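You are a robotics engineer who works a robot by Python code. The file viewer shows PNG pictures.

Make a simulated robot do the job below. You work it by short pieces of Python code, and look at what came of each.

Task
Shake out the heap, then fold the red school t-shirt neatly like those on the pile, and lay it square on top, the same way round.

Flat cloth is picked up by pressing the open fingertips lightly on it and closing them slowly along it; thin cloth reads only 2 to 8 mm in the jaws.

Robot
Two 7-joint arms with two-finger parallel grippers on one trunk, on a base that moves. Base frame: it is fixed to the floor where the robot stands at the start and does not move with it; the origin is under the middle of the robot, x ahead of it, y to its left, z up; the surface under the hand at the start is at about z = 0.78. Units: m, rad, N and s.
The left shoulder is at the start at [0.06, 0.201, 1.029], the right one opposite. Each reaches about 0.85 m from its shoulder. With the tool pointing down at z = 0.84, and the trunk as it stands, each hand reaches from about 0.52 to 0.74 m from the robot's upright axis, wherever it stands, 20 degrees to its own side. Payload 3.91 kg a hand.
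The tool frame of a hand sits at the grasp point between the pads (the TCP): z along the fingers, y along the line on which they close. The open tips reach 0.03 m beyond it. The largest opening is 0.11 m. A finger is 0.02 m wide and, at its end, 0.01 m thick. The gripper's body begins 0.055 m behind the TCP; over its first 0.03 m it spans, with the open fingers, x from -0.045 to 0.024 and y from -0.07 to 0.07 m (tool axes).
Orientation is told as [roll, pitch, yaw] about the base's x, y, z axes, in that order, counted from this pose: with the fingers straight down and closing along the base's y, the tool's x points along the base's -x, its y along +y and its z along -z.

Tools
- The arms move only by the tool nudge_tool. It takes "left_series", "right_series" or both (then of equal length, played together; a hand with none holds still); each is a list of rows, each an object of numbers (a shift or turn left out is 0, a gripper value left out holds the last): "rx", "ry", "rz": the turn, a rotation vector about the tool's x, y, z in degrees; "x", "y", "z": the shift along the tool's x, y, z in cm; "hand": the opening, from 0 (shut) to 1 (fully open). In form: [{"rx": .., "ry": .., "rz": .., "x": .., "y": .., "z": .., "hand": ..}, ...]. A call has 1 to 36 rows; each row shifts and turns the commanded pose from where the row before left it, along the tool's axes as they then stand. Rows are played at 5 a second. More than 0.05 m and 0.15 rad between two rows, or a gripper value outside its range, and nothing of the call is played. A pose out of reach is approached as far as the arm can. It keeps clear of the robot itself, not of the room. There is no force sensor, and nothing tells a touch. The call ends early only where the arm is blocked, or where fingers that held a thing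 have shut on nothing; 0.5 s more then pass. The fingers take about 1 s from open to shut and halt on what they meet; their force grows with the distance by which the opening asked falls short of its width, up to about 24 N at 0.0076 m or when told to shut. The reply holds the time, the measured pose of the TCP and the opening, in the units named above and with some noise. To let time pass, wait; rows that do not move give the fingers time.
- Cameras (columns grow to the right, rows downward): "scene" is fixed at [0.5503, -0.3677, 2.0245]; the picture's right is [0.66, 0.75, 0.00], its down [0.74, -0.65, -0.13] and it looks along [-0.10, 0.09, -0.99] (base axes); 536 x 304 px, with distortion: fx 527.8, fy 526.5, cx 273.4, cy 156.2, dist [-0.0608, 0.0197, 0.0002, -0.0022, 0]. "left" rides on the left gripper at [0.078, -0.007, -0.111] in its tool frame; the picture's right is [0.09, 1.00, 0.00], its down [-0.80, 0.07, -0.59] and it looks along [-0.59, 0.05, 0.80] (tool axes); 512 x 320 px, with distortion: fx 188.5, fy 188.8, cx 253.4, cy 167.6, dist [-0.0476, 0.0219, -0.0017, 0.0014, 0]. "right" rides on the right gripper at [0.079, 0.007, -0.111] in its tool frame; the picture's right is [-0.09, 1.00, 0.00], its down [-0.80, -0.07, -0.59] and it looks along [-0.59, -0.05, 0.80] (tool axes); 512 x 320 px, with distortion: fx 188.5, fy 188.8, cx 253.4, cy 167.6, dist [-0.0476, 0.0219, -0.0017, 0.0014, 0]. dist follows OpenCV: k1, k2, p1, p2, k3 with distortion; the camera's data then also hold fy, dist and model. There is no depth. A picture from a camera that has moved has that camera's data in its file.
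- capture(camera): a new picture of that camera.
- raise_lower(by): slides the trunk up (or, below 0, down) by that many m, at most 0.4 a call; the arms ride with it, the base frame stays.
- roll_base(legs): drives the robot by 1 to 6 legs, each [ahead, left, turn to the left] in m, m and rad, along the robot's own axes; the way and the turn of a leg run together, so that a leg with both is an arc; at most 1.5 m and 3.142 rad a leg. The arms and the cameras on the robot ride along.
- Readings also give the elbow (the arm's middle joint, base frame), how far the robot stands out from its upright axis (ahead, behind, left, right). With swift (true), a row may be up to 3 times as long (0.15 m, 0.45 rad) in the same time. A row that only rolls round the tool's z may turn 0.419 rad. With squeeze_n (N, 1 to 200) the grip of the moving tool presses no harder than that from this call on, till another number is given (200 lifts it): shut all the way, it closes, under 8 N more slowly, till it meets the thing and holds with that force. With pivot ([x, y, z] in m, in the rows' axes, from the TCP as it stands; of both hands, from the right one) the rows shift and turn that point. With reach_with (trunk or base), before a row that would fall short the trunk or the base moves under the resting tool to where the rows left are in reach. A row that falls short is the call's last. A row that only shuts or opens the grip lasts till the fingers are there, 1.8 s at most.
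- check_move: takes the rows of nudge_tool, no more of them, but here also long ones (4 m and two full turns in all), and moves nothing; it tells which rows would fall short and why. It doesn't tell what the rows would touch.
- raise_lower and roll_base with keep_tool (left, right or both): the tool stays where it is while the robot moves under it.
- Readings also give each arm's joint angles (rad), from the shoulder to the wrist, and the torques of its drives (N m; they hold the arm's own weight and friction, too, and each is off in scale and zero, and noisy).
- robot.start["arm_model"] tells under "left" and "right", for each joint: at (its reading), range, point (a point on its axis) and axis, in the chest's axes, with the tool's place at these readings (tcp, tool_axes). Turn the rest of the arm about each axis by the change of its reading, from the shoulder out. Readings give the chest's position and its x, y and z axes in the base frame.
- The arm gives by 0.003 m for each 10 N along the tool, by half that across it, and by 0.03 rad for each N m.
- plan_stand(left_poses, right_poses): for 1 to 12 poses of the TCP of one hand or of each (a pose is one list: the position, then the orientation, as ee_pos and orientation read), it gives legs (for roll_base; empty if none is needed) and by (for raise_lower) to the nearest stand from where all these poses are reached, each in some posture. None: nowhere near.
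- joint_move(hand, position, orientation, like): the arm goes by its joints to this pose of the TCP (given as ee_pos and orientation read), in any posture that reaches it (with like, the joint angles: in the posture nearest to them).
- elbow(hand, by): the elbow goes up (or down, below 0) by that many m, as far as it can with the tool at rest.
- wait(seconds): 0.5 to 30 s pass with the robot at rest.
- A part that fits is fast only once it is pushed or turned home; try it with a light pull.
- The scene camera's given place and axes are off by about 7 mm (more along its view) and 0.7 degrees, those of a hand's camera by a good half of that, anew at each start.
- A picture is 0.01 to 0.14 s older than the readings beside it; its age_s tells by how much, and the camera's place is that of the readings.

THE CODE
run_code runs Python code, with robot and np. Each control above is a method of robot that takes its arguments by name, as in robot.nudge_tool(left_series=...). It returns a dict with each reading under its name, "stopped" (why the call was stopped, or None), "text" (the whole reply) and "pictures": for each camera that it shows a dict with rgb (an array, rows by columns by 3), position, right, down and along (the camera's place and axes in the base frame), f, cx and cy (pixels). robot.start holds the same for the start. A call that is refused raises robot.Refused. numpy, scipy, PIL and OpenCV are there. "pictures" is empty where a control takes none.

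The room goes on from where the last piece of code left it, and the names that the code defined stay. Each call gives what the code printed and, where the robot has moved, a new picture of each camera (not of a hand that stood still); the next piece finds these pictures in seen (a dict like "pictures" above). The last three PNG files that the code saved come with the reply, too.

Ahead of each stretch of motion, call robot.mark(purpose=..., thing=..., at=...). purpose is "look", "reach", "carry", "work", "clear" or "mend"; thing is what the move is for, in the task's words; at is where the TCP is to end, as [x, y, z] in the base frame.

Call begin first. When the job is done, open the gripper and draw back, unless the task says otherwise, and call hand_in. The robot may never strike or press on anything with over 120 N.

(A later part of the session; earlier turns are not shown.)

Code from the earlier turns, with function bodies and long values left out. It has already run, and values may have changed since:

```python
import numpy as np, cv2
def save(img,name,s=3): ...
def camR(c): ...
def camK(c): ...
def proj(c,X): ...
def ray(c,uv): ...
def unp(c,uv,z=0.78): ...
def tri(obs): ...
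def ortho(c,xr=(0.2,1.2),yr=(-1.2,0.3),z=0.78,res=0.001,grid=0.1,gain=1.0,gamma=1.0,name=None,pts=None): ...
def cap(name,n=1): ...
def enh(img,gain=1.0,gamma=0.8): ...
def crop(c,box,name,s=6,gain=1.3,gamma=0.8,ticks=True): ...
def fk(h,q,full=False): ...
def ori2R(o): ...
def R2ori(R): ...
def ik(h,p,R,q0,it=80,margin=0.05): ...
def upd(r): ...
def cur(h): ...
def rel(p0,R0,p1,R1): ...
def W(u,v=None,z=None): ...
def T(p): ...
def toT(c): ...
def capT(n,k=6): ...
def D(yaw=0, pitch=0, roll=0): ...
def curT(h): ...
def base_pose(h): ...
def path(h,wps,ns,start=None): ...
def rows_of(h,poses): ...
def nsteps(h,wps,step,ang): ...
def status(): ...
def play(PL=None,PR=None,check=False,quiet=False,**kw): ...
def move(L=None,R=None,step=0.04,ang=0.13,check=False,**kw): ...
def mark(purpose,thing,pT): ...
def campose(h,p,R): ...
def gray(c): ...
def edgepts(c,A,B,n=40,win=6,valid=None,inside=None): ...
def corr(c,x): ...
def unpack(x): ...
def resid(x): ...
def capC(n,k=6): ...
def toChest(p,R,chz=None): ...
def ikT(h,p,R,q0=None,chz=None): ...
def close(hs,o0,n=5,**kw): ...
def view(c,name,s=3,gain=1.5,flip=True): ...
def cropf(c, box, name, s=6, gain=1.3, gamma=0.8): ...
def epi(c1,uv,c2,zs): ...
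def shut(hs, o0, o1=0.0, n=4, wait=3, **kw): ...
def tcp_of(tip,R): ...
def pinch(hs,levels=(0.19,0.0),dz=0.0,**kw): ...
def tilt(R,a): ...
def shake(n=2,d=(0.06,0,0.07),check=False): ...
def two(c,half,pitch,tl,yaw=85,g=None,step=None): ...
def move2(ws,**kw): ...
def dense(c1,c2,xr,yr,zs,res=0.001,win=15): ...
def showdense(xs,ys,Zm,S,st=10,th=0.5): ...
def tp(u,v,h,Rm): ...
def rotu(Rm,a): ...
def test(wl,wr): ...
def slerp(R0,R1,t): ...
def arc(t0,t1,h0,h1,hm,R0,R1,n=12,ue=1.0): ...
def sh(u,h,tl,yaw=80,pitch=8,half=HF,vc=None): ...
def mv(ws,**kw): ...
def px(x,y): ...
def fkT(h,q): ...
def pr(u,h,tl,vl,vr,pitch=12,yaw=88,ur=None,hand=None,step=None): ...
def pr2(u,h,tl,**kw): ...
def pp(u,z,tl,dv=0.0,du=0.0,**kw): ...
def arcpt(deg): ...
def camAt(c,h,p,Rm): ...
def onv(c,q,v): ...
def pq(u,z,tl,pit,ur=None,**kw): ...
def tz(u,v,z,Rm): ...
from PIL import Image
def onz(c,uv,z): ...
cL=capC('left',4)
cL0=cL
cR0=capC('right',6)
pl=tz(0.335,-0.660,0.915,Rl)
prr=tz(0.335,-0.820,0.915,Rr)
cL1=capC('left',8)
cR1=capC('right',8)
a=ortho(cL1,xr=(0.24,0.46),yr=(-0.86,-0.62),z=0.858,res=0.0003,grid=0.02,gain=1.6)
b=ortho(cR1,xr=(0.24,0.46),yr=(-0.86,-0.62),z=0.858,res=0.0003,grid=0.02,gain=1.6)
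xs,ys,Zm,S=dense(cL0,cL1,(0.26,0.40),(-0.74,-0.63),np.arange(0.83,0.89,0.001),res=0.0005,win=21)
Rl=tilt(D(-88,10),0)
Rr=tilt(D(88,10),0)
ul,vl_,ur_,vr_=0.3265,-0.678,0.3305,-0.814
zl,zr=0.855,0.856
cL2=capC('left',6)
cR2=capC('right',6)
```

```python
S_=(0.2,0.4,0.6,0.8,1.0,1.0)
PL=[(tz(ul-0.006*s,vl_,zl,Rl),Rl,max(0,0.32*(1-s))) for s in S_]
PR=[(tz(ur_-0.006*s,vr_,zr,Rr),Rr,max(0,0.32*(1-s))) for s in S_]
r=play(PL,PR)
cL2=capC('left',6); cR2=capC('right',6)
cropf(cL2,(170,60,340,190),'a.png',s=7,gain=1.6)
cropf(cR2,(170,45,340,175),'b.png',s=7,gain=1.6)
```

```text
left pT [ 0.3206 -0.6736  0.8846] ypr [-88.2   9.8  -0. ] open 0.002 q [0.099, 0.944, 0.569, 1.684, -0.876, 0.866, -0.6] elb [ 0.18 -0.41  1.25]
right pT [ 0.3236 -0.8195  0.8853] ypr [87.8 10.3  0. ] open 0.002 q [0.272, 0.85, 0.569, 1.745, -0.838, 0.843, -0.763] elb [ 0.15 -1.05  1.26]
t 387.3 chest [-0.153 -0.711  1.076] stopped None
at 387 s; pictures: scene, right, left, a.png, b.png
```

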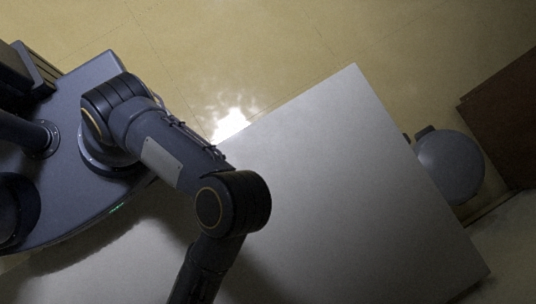

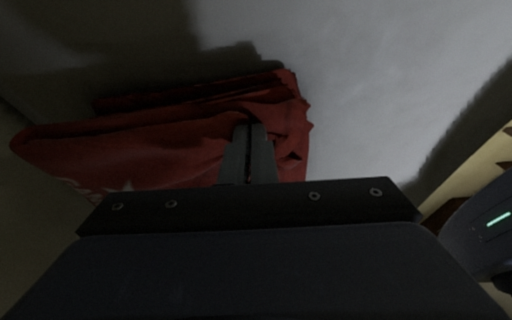

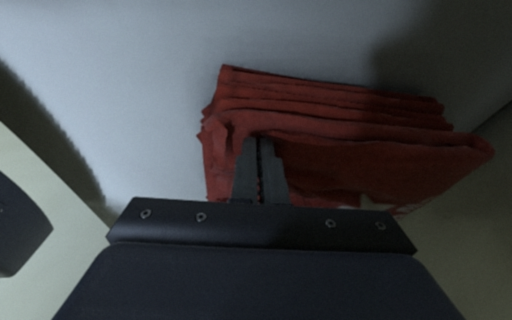

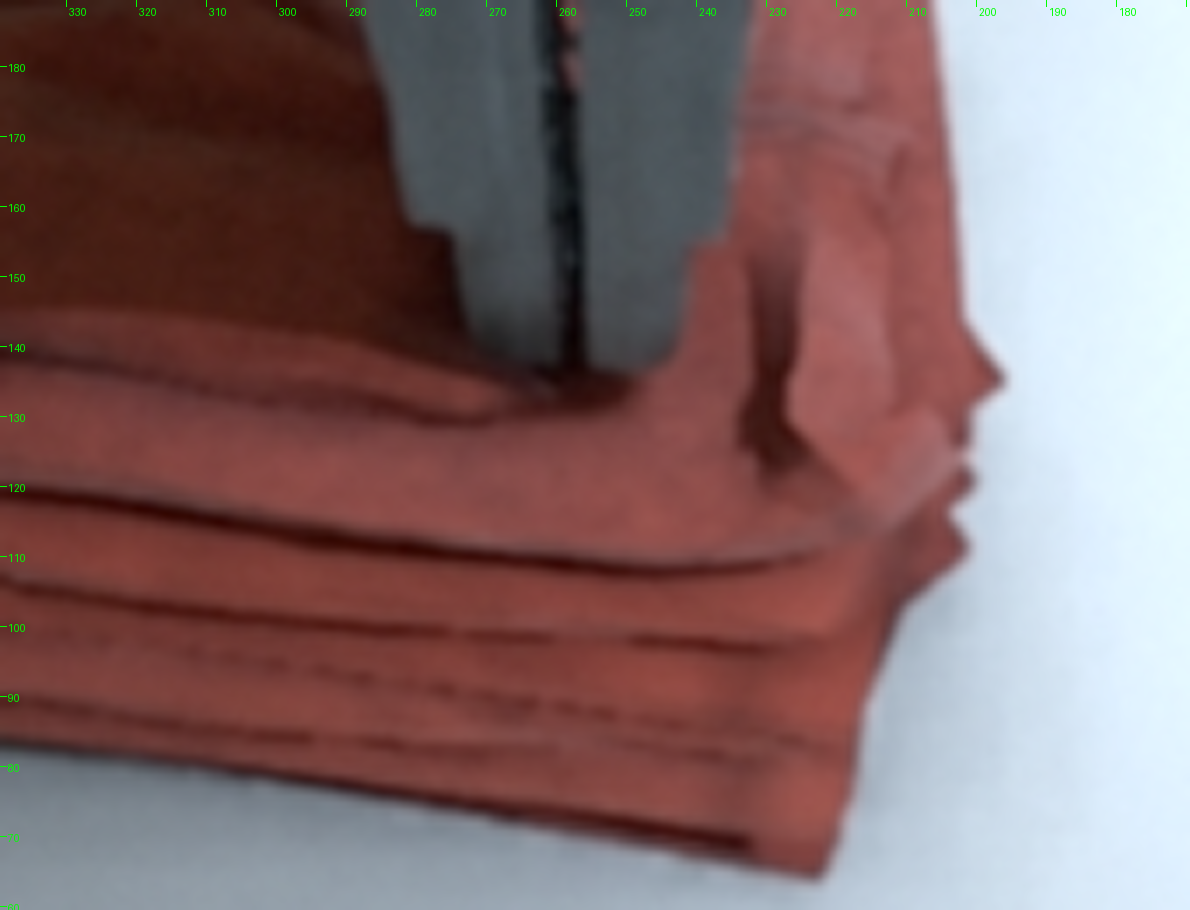

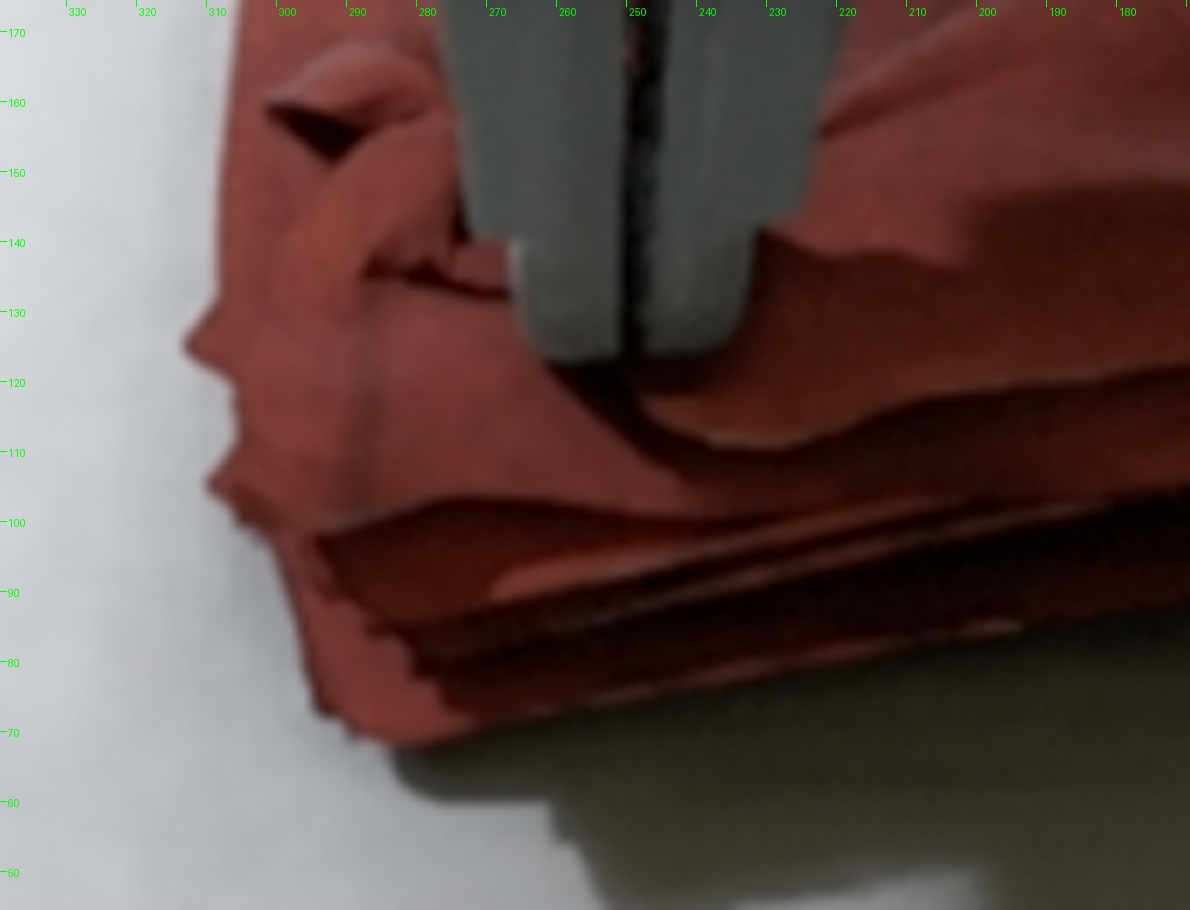

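```python
def two(u,z,tl,vl,vr,hand,step=0.012,pitch=10,du=0.0):
    A=tilt(D(-88,pitch),tl); B=tilt(D(88,pitch),tl)
    return (tz(u,vl,z,A),A,hand,step),(tz(u+du,vr,z,B),B,hand,step)
ws=[two(0.318,0.878,8,-0.675,-0.814,0.0,du=0.003),two(0.298,0.892,28,-0.666,-0.816,0.0,du=0.002)]
c=move(L=[w[0] for w in ws],R=[w[1] for w in ws],check=True)
if 'every row' in c['text']:
    mark('work','red school t-shirt (top half)',ws[-1][1][0])
    r=move(L=[w[0] for w in ws],R=[w[1] for w in ws])
    cL3=capC('left',6); cR3=capC('right',6)
    view(cL3,'L.png',2,1.6); view(cR3,'R.png',2,1.6)
```

```text
5 rows: every row is in reach
left pT [ 0.2839 -0.6613  0.9183] ypr [-92.9   9.6  28.3] open 0.002 q [-0.15, 0.654, 0.291, 2.162, -1.761, 0.476, 0.356] elb [ 0.11 -0.45  1.34]
right pT [ 0.2854 -0.8211  0.9174] ypr [ 92.9   9.8 -28.3] open 0.002 q [0.023, 0.555, 0.264, 2.224, -1.834, 0.365, 0.274] elb [ 0.08 -1.01  1.34]
t 388.9 chest [-0.154 -0.711  1.076] stopped None
at 389 s; pictures: scene, right, left, L.png, R.png
```

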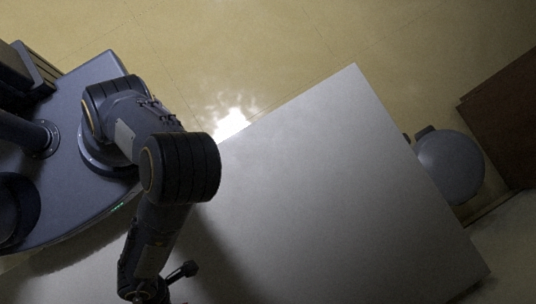

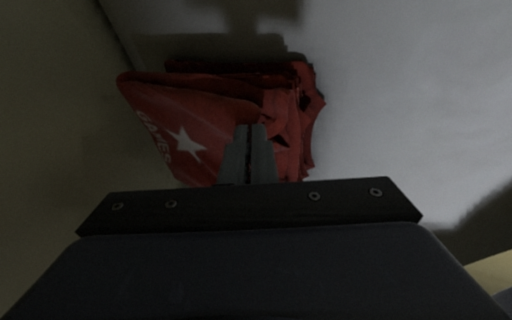

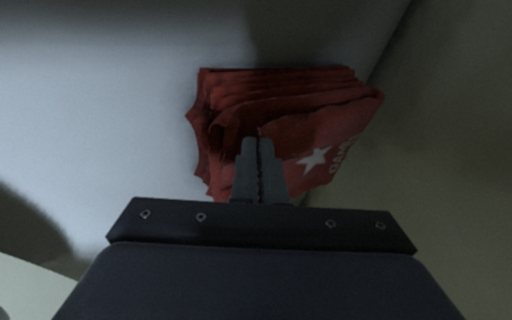

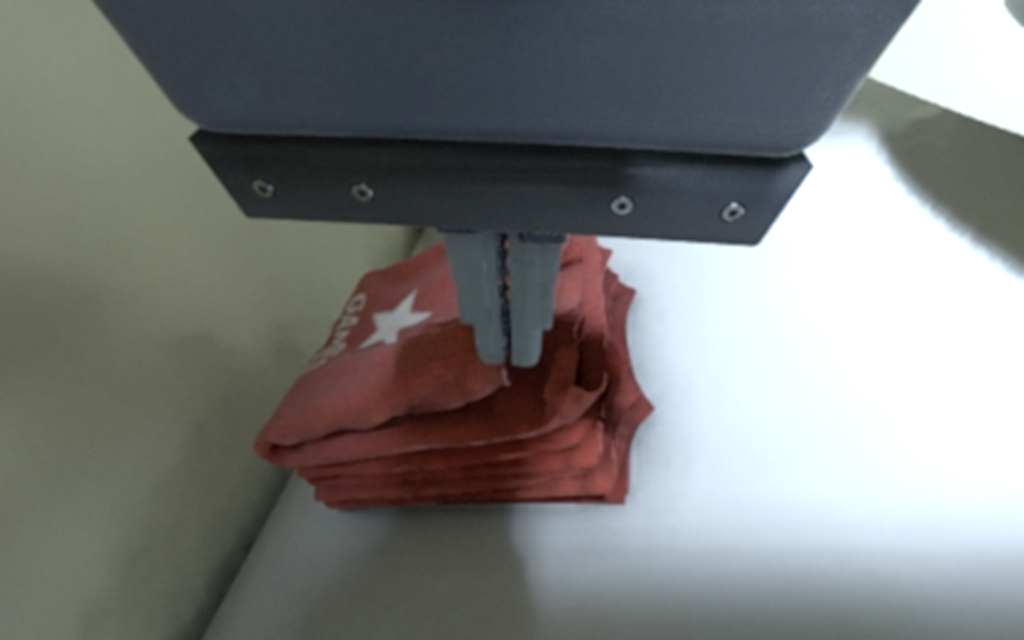

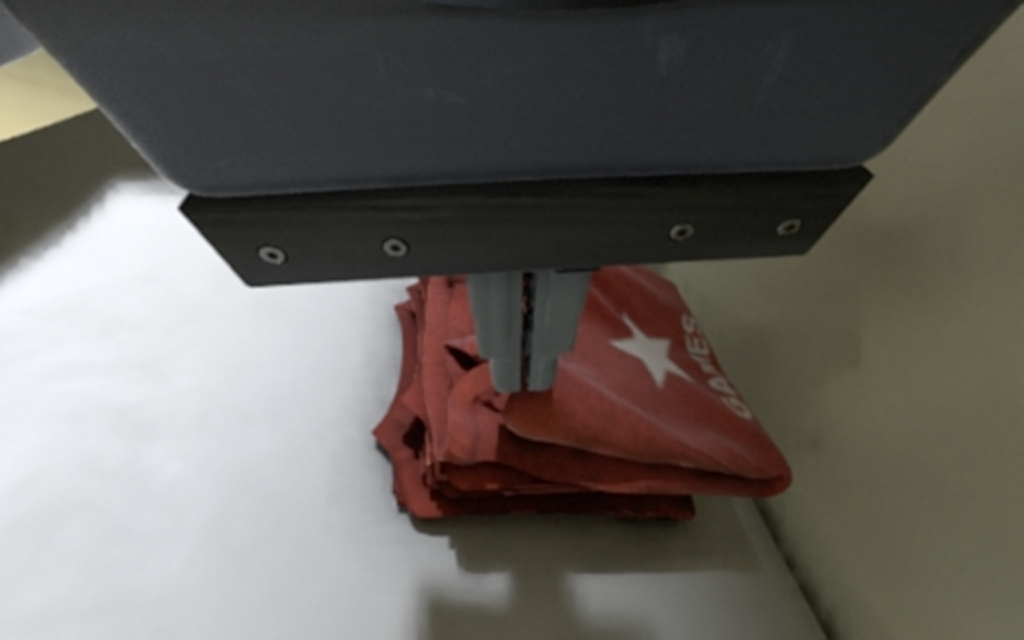

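```python
cropf(cL3,(170,55,400,205),'a.png',s=6,gain=1.6)
cropf(cR3,(105,50,335,190),'b.png',s=6,gain=1.6)
a=ortho(cL3,xr=(0.22,0.58),yr=(-0.87,-0.61),z=0.858,res=0.0004,grid=0.02,gain=1.6)
b=ortho(cR3,xr=(0.22,0.58),yr=(-0.87,-0.61),z=0.858,res=0.0004,grid=0.02,gain=1.6)
Image.fromarray(np.hstack([a,b])).save('o.png')
```

```text
at 389 s; pictures: a.png, b.png, o.png
```

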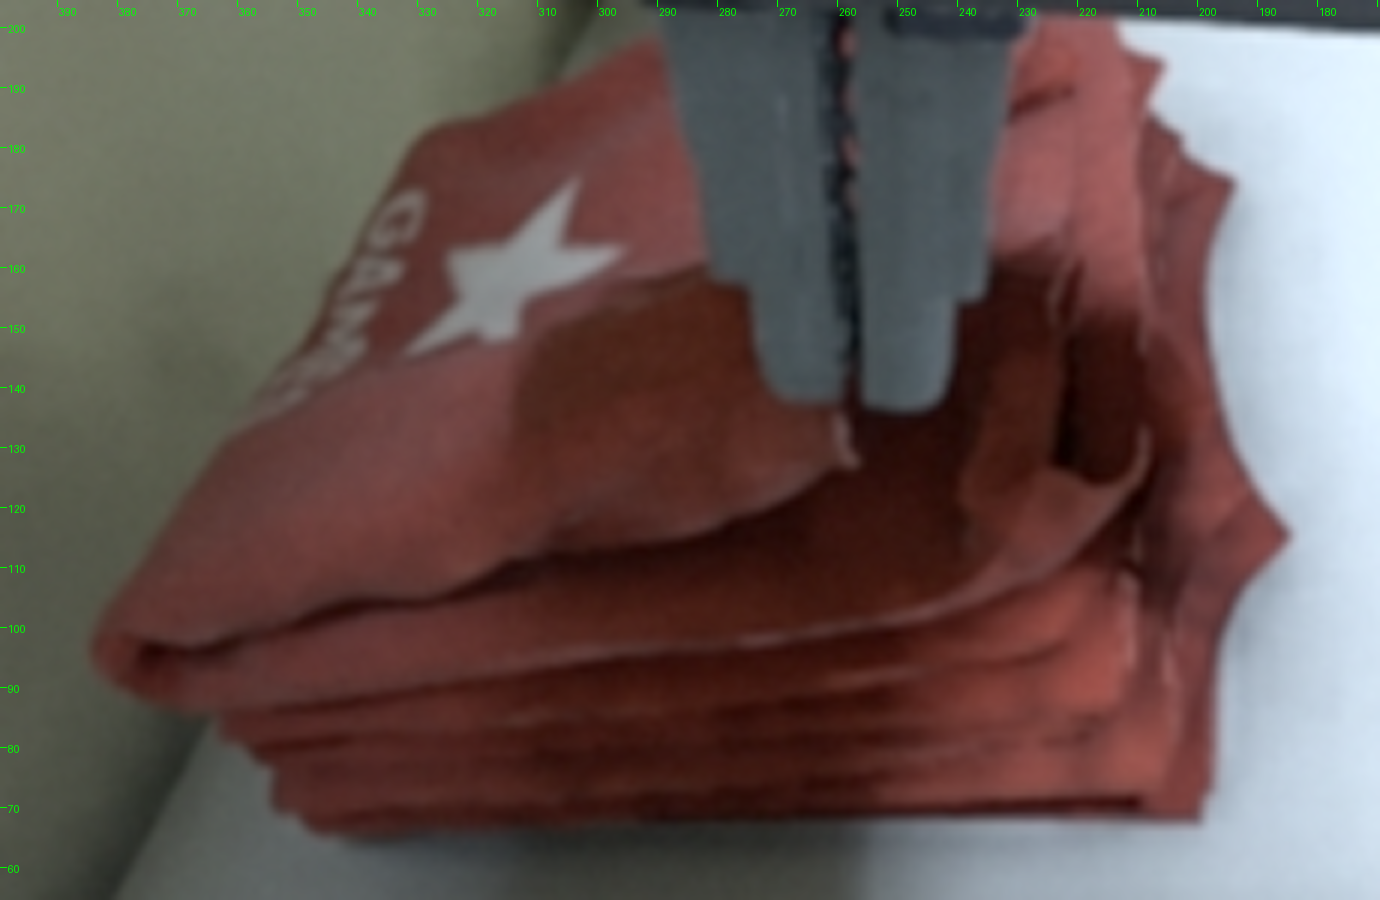

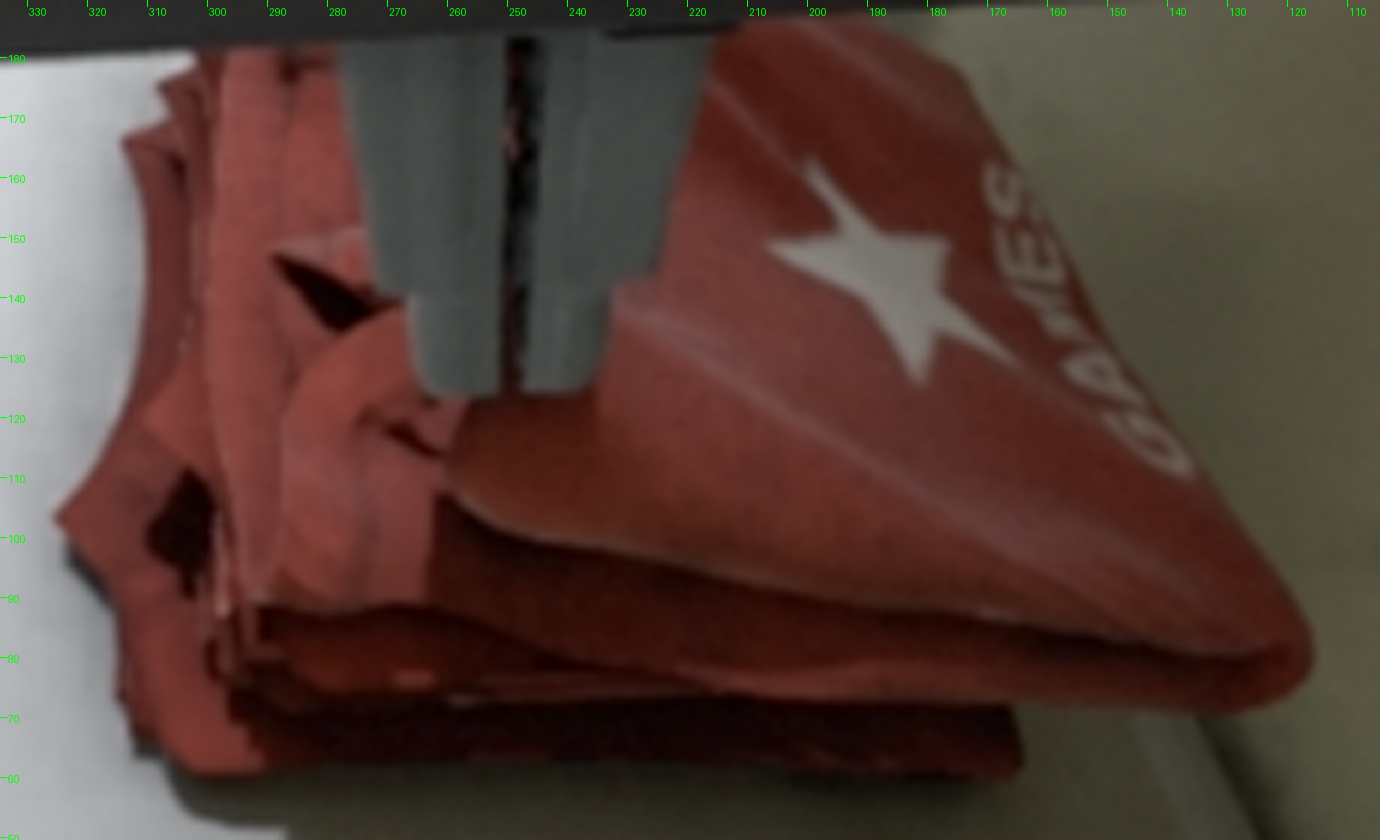

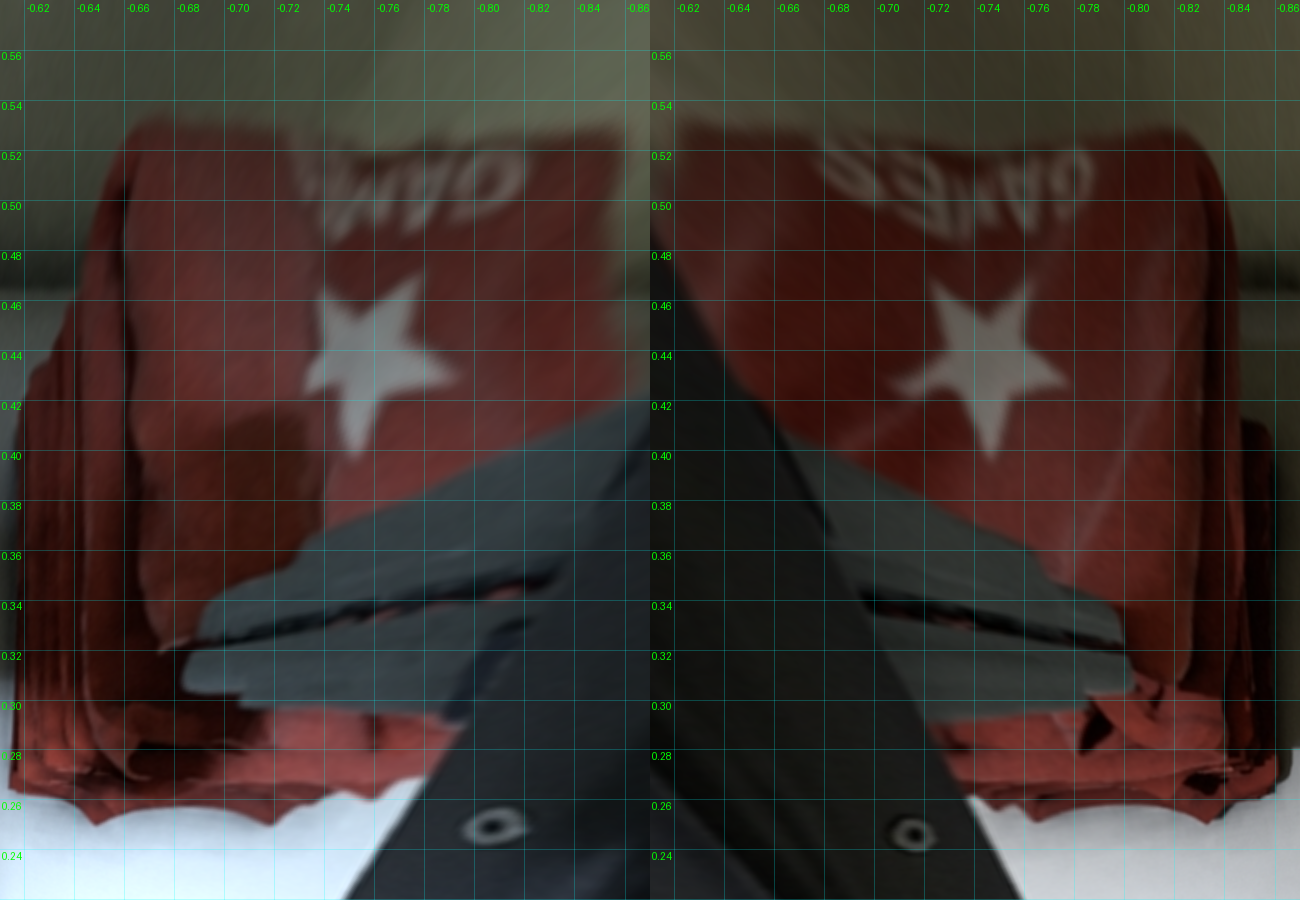

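```python
ws=[two(0.276,0.886,32,-0.661,-0.818,0.0,step=0.008,du=0.001),two(0.280,0.869,36,-0.661,-0.818,0.0,step=0.008,du=0.001)]
c=move(L=[w[0] for w in ws],R=[w[1] for w in ws],check=True)
if 'every row' in c['text']:
    mark('work','red school t-shirt (top half)',ws[-1][1][0])
    r=move(L=[w[0] for w in ws],R=[w[1] for w in ws])
    cL4=capC('left',6); cR4=capC('right',6)
    cropf(cL4,(170,55,400,205),'a.png',s=6,gain=1.6)
    cropf(cR4,(105,50,335,190),'b.png',s=6,gain=1.6)
    a=ortho(cL4,xr=(0.22,0.58),yr=(-0.87,-0.61),z=0.86,res=0.0004,grid=0.02,gain=1.6)
    b=ortho(cR4,xr=(0.22,0.58),yr=(-0.87,-0.61),z=0.86,res=0.0004,grid=0.02,gain=1.6)
    Image.fromarray(np.hstack([a,b])).save('o.png')
```

```text
7 rows: every row is in reach
left pT [ 0.2615 -0.6564  0.8923] ypr [-94.2   9.4  36.4] open 0.002 q [-0.056, 0.768, 0.377, 2.314, -2.313, 0.723, 0.836] elb [ 0.14 -0.44  1.31]
right pT [ 0.2623 -0.8225  0.892 ] ypr [ 94.3   9.3 -36.7] open 0.002 q [0.215, 0.693, 0.443, 2.382, -2.449, 0.675, 0.764] elb [ 0.12 -1.04  1.3 ]
t 390.8 chest [-0.154 -0.711  1.076] stopped None
at 391 s; pictures: scene, right, left, a.png, b.png, o.png
```

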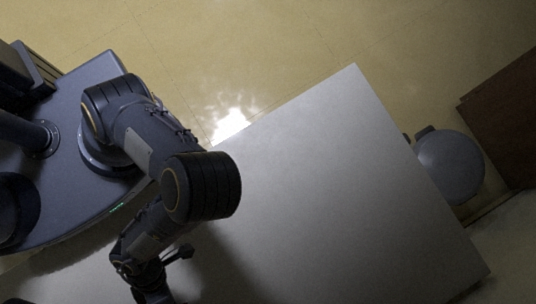

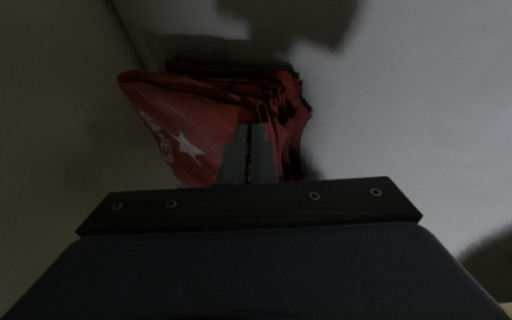

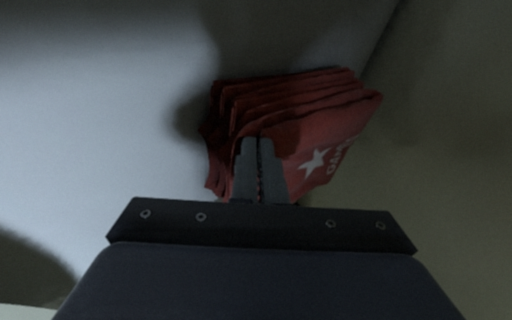

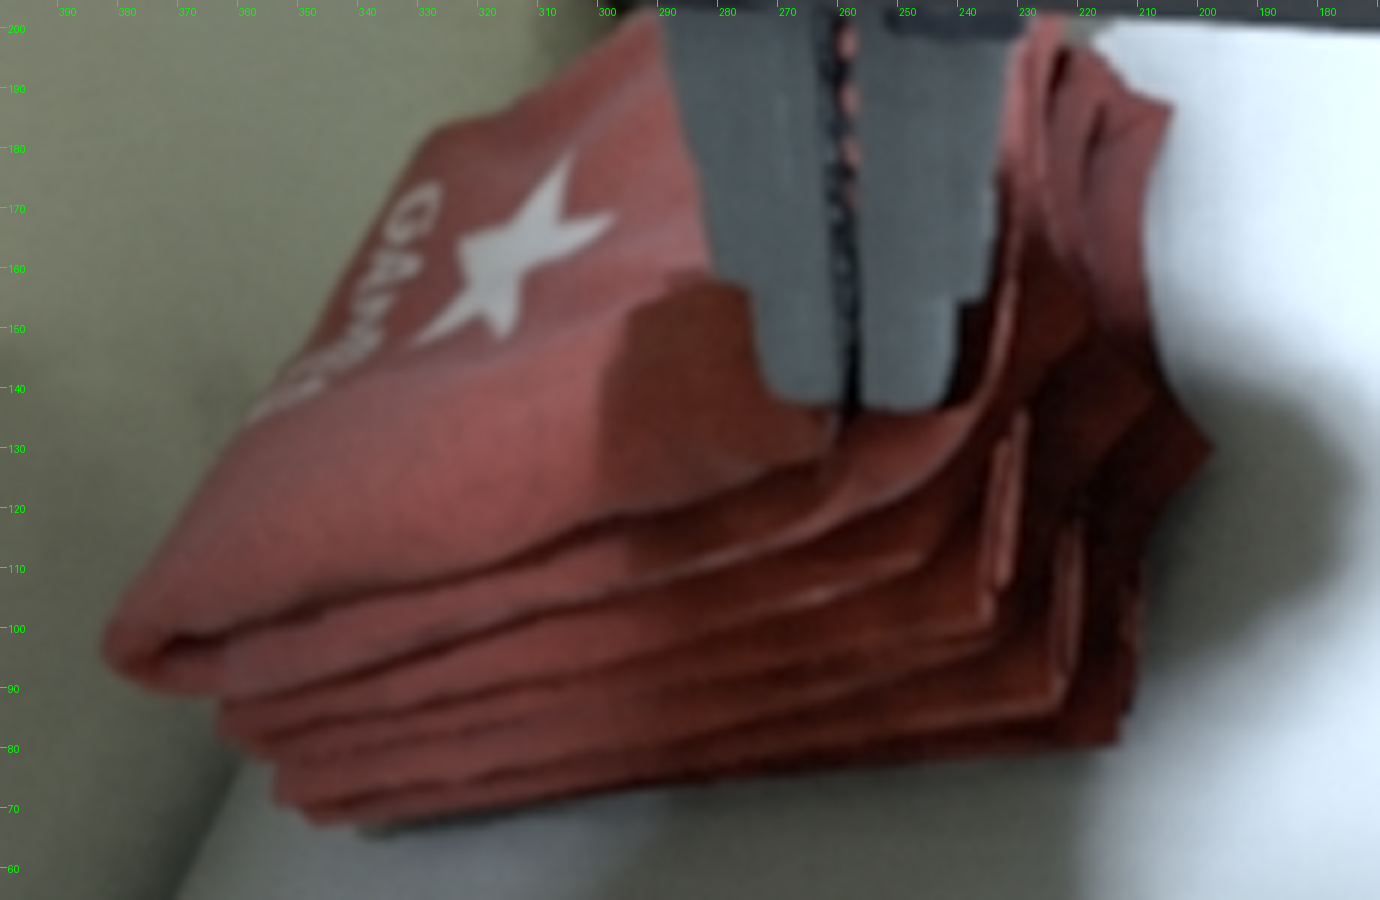

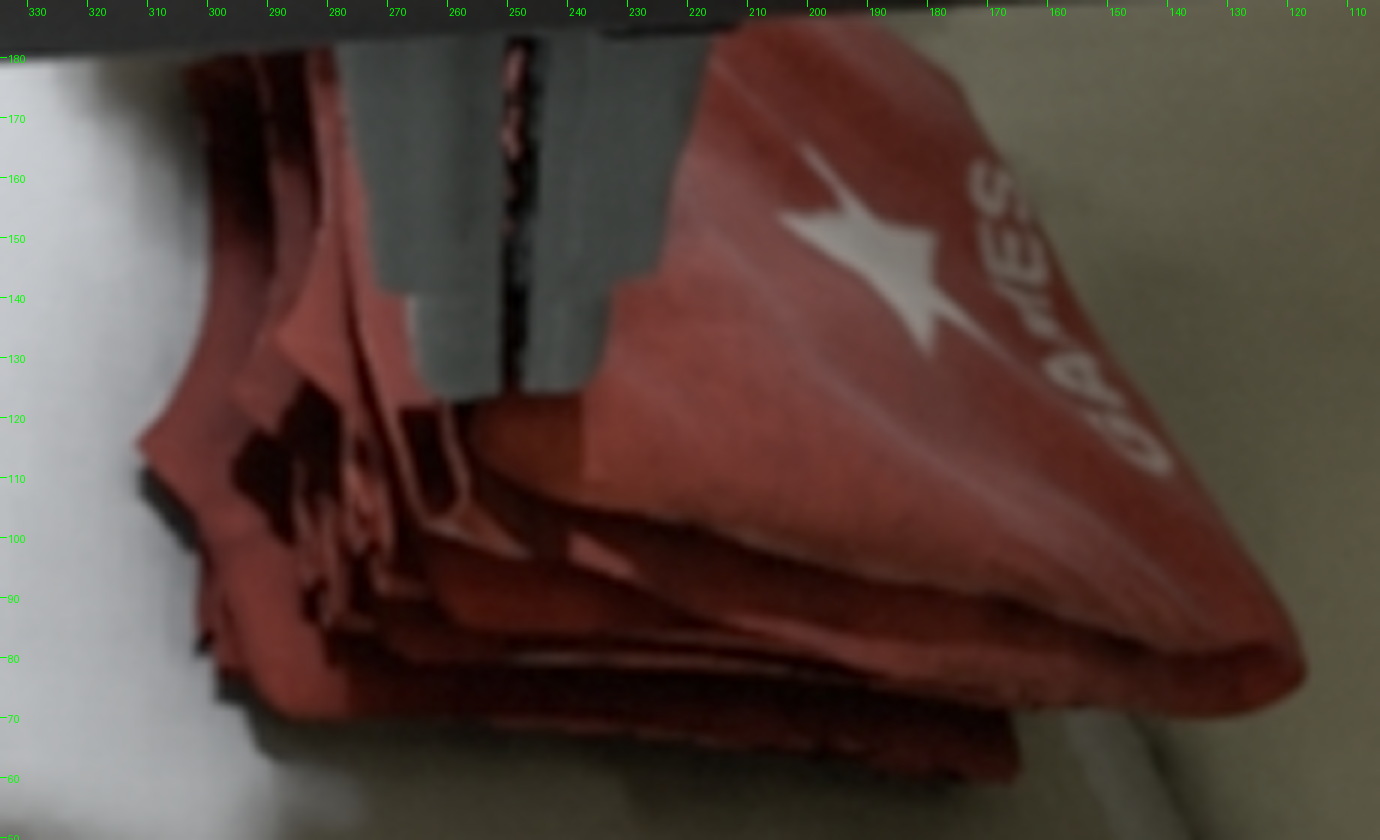

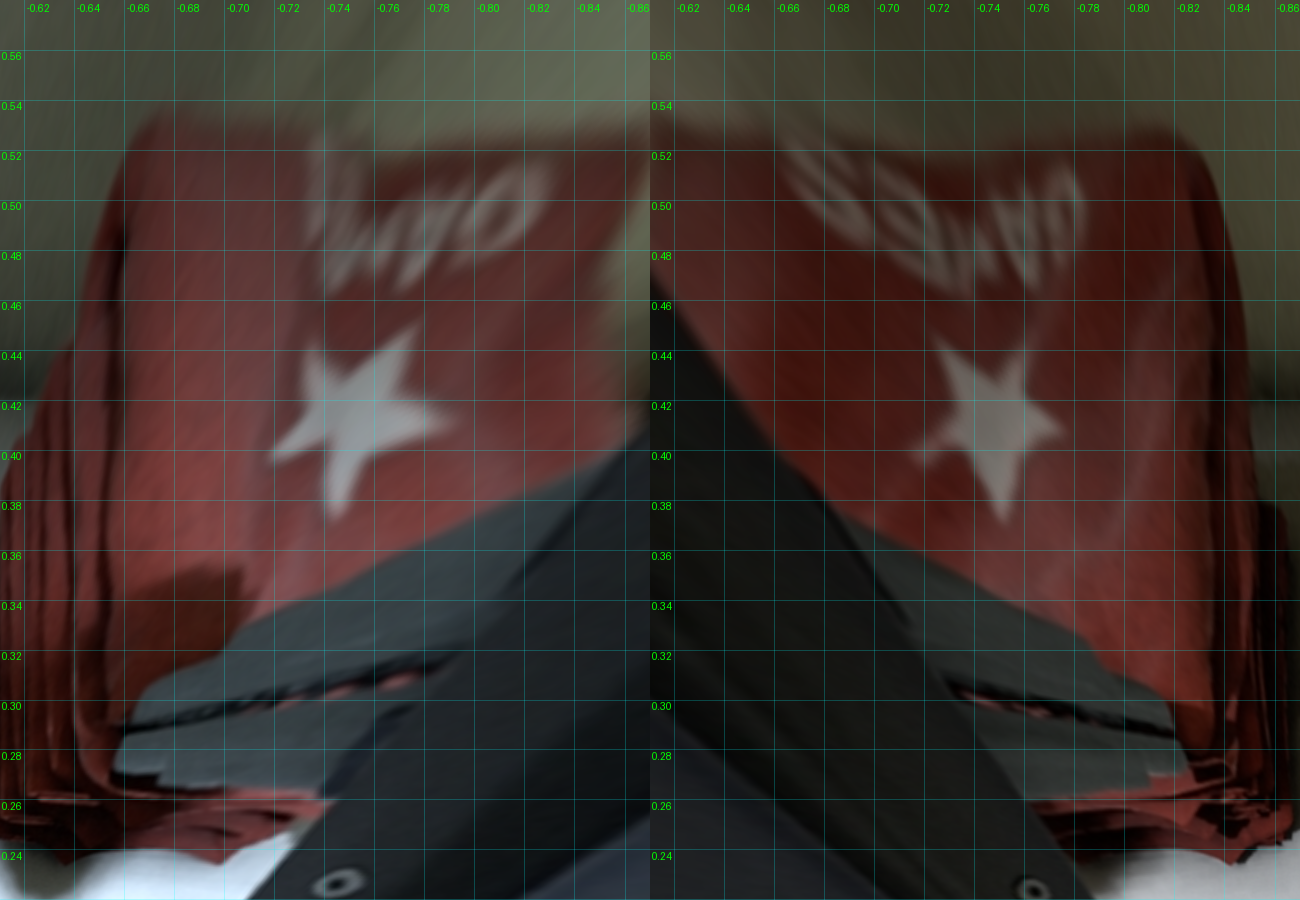

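```python
def tw(u,z,tl,vl,vr,hand,pitch=10):
    a,b=two(u,z,tl,vl,vr,hand,pitch=pitch,du=0.001); return a[:3],b[:3]
seq=[tw(0.282,0.871,36,-0.661,-0.818,0.10),tw(0.284,0.873,36,-0.661,-0.818,0.18),tw(0.284,0.873,36,-0.661,-0.818,0.20),
     tw(0.276,0.875,34,-0.661,-0.818,0.20),tw(0.266,0.877,31,-0.660,-0.819,0.20),tw(0.255,0.881,27,-0.658,-0.821,0.22),
     tw(0.246,0.893,22,-0.655,-0.823,0.25),tw(0.246,0.915,16,-0.650,-0.826,0.3),tw(0.256,0.945,11,-0.642,-0.830,0.36),tw(0.275,0.975,6,-0.634,-0.834,0.42)]
PL=[s[0] for s in seq]; PR=[s[1] for s in seq]
c=play(PL,PR,check=True)
print([j['range'] for j in robot.start['arm_model']['right']['joints']] if 'joints' in robot.start['arm_model']['right'] else robot.start['arm_model']['right'].keys())
if 'every row' in c['text']:
    mark('clear','red school t-shirt',PR[-1][0])
    r=play(PL,PR)
    cL5=capC('left',6); cR5=capC('right',6)
    view(cL5,'L.png',2,1.6); view(cR5,'R.png',2,1.6)
    a=ortho(cL5,xr=(0.22,0.58),yr=(-0.87,-0.61),z=0.86,res=0.0004,grid=0.02,gain=1.6)
    b=ortho(cR5,xr=(0.22,0.58),yr=(-0.87,-0.61),z=0.86,res=0.0004,grid=0.02,gain=1.6)
    Image.fromarray(np.hstack([a,b])).save('o.png')
```

```text
10 rows: every row is in reach
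dict_keys(['at', 'range', 'point', 'axis', 'slides', 'tcp', 'tool_axes'])
left pT [ 0.2718 -0.6286  1.004 ] ypr [-89.1  10.1   5.9] open 0.0459 q [0.127, 0.496, 0.602, 1.906, -0.63, 0.892, -0.735] elb [ 0.06 -0.39  1.35]
right pT [ 0.2721 -0.8388  1.0045] ypr [89.  10.3 -6.1] open 0.0459 q [0.255, 0.415, 0.59, 1.941, -0.565, 0.873, -0.897] elb [ 0.04 -1.05  1.36]
t 394.3 chest [-0.154 -0.711  1.077] stopped None
at 394 s; pictures: scene, right, left, L.png, R.png, o.png
```

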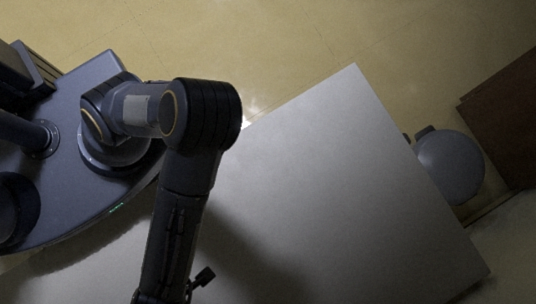

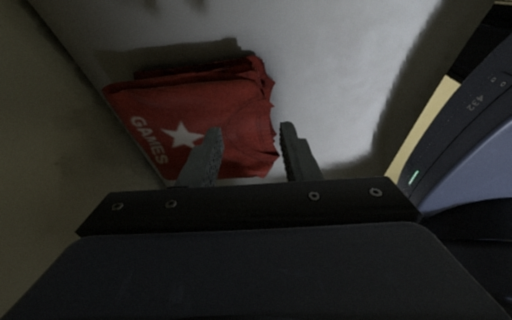

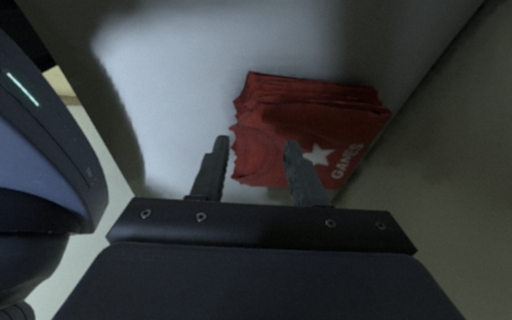

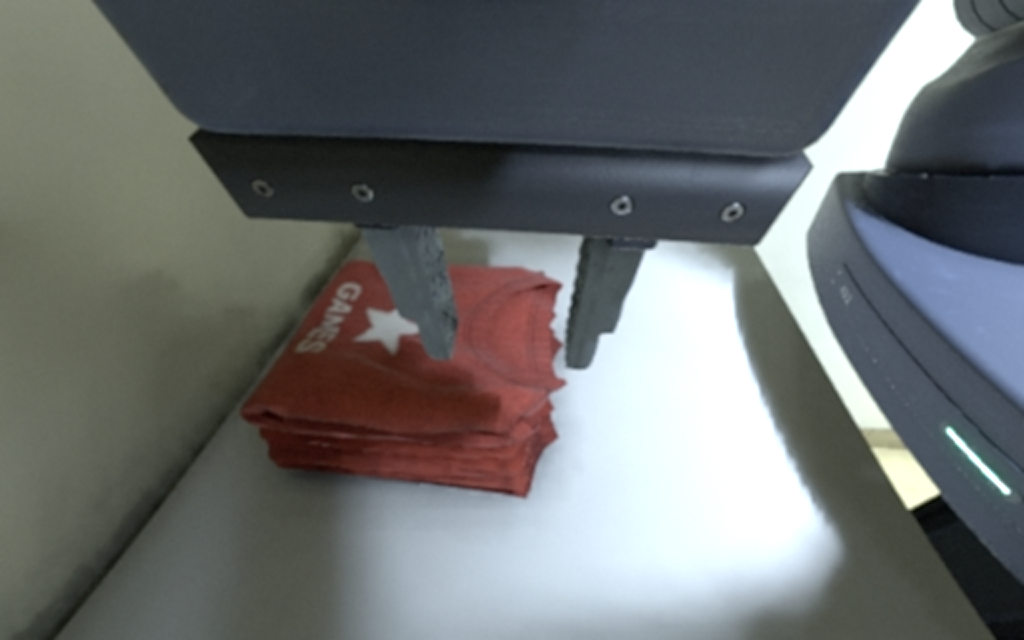

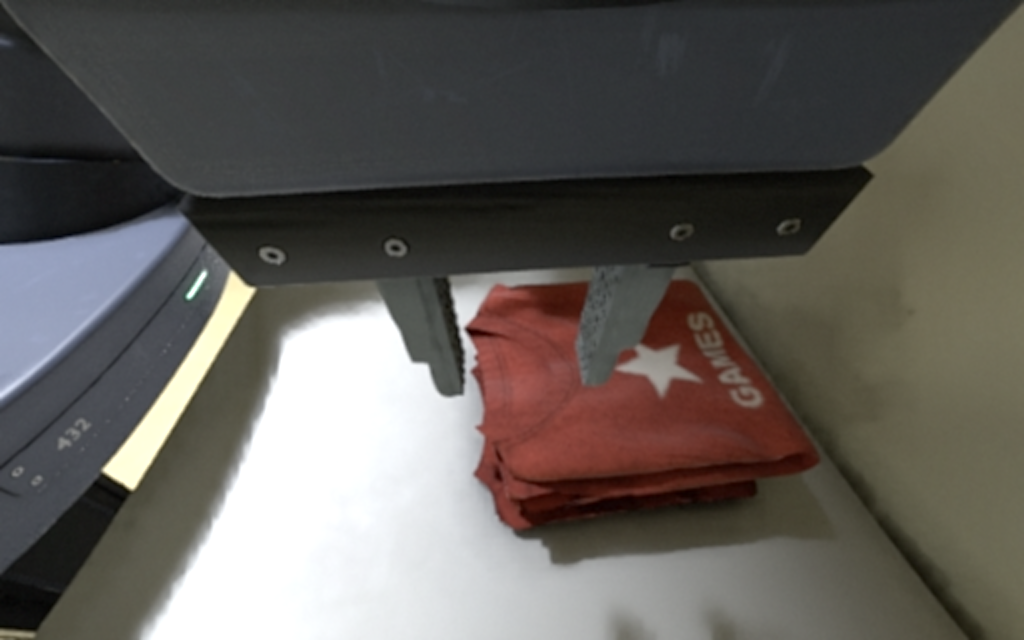

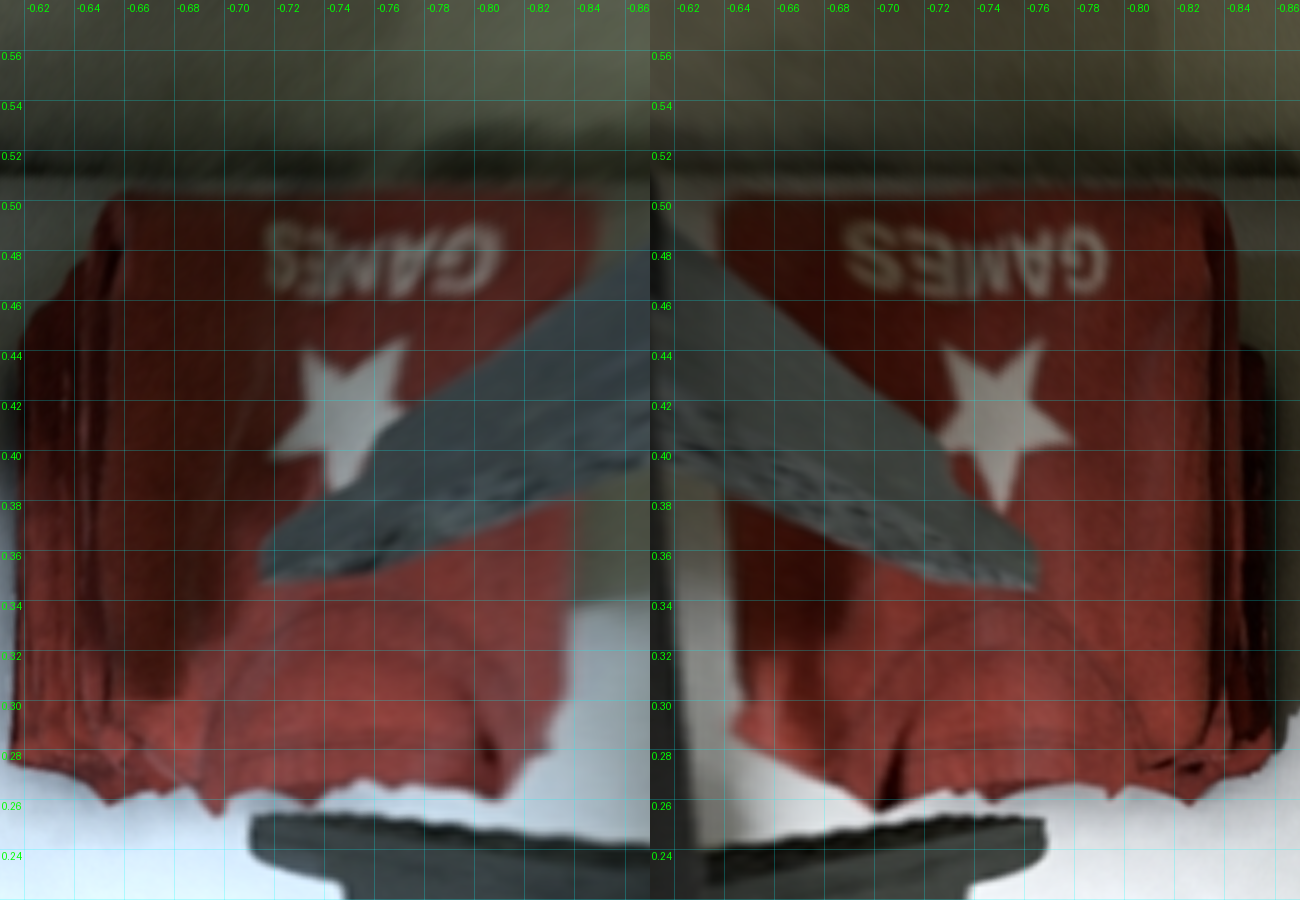

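```python
cropf(cL5,(215,60,400,200),'a.png',s=7,gain=1.5)
cropf(cR5,(95,45,290,190),'b.png',s=7,gain=1.5)
xs,ys,Zm,S=dense(cL5,cR5,(0.25,0.52),(-0.85,-0.64),np.arange(0.835,0.89,0.001),res=0.0005,win=25)
showdense(xs,ys,Zm,S,st=24,th=0.55)
ws_=[(tz(0.24,-0.56,1.00,tilt(D(-85,10),0)),tilt(D(-85,10),0),1.0)],[(tz(0.24,-0.90,1.00,tilt(D(85,10),0)),tilt(D(85,10),0),1.0)]
c=move(L=ws_[0],R=ws_[1],check=True)
```

```text
640  652  664  676  688  700  712  724  736  748  760  772  784  796  808  820  832  844
0.520   73   72   71   71   71   70   64   71   76   72   66   90   66   81   73   85   72   83
0.508   78   81   83   79   76   75   77   76   81   78   78   78    .   82   82   82   83   81
0.496   89   87   88   86   86   87   88   94   92   86   86  100   59   97   92   86   68   95
0.484   87   86   94   95   96   98   94  103  102   85  108  109   89  104   97  107  107  106
0.472   86    .    .  101  106   96   95   93   88   76   65   74   71   89   91    .    .    .
0.460    .    .    .    .    .    .    .   90   83   83   83   83   85   88    .    .    .    .
0.448    .    .    .    .    .    .   89   88   82   82   82   83   85    .    .    .    .    .
0.436    .    .    .    .    .    .    .   81   81   81   82   83    .    .    .    .    .    .
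0.424  103    .    .    .    .    .    .   80   80   80   83   83    .    .    .    .    .    .
0.412  101    .    .    .    .    .  109   80   80   63    .  105    .    .    .    .    .    .
0.400  102    .    .    .    .    .    .    .   80   79    .    .    .    .    .    .    .    .
0.388  100    .    .    .    .    .    .    .    .    .   78    .    .    .    .    .    .    .
0.376   98    .    .    .    .    .    .    .    .    .    .    .    .    .    .    .    .    .
0.364   95    .    .    .    .    .    .    .    .    .    .    .    .    .    .    .    .    .
0.352   96    .    .    .    .    .    .    .    .    .    .    .    .   81    .    .    .   62
0.340   96    .    .  105    .    .    .    .    .    .    .    .    .   89    .    .    .    .
0.328   98   81    .  104   91   90   65    .    .    .    .    .   89    .    .    .    .    .
0.316   75    .    .   83   84   88   80    .    .   94    .    .   89   91    .    .    .    .
0.304   74   82    .   83   99   80    .    .   72   73   77    .    .    .    .    .    .    .
0.292   99    .    .    .    .   69    .   74   73   72   75   83    .    .    .    .    .    .
0.280    .    .    .    .    .   70    .   72   76   71   64   79    .    .    .    .    .    .
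0.268   55   55    .    .   80    .   70   72   69   70   66   80   77   64   71    .    .    .
0.256    .   55    .    .   78    .    .   71   91   94   83   87    .    .    .    .   68    .
3 rows: every row is in reach
at 394 s; pictures: scene, a.png, b.png
```

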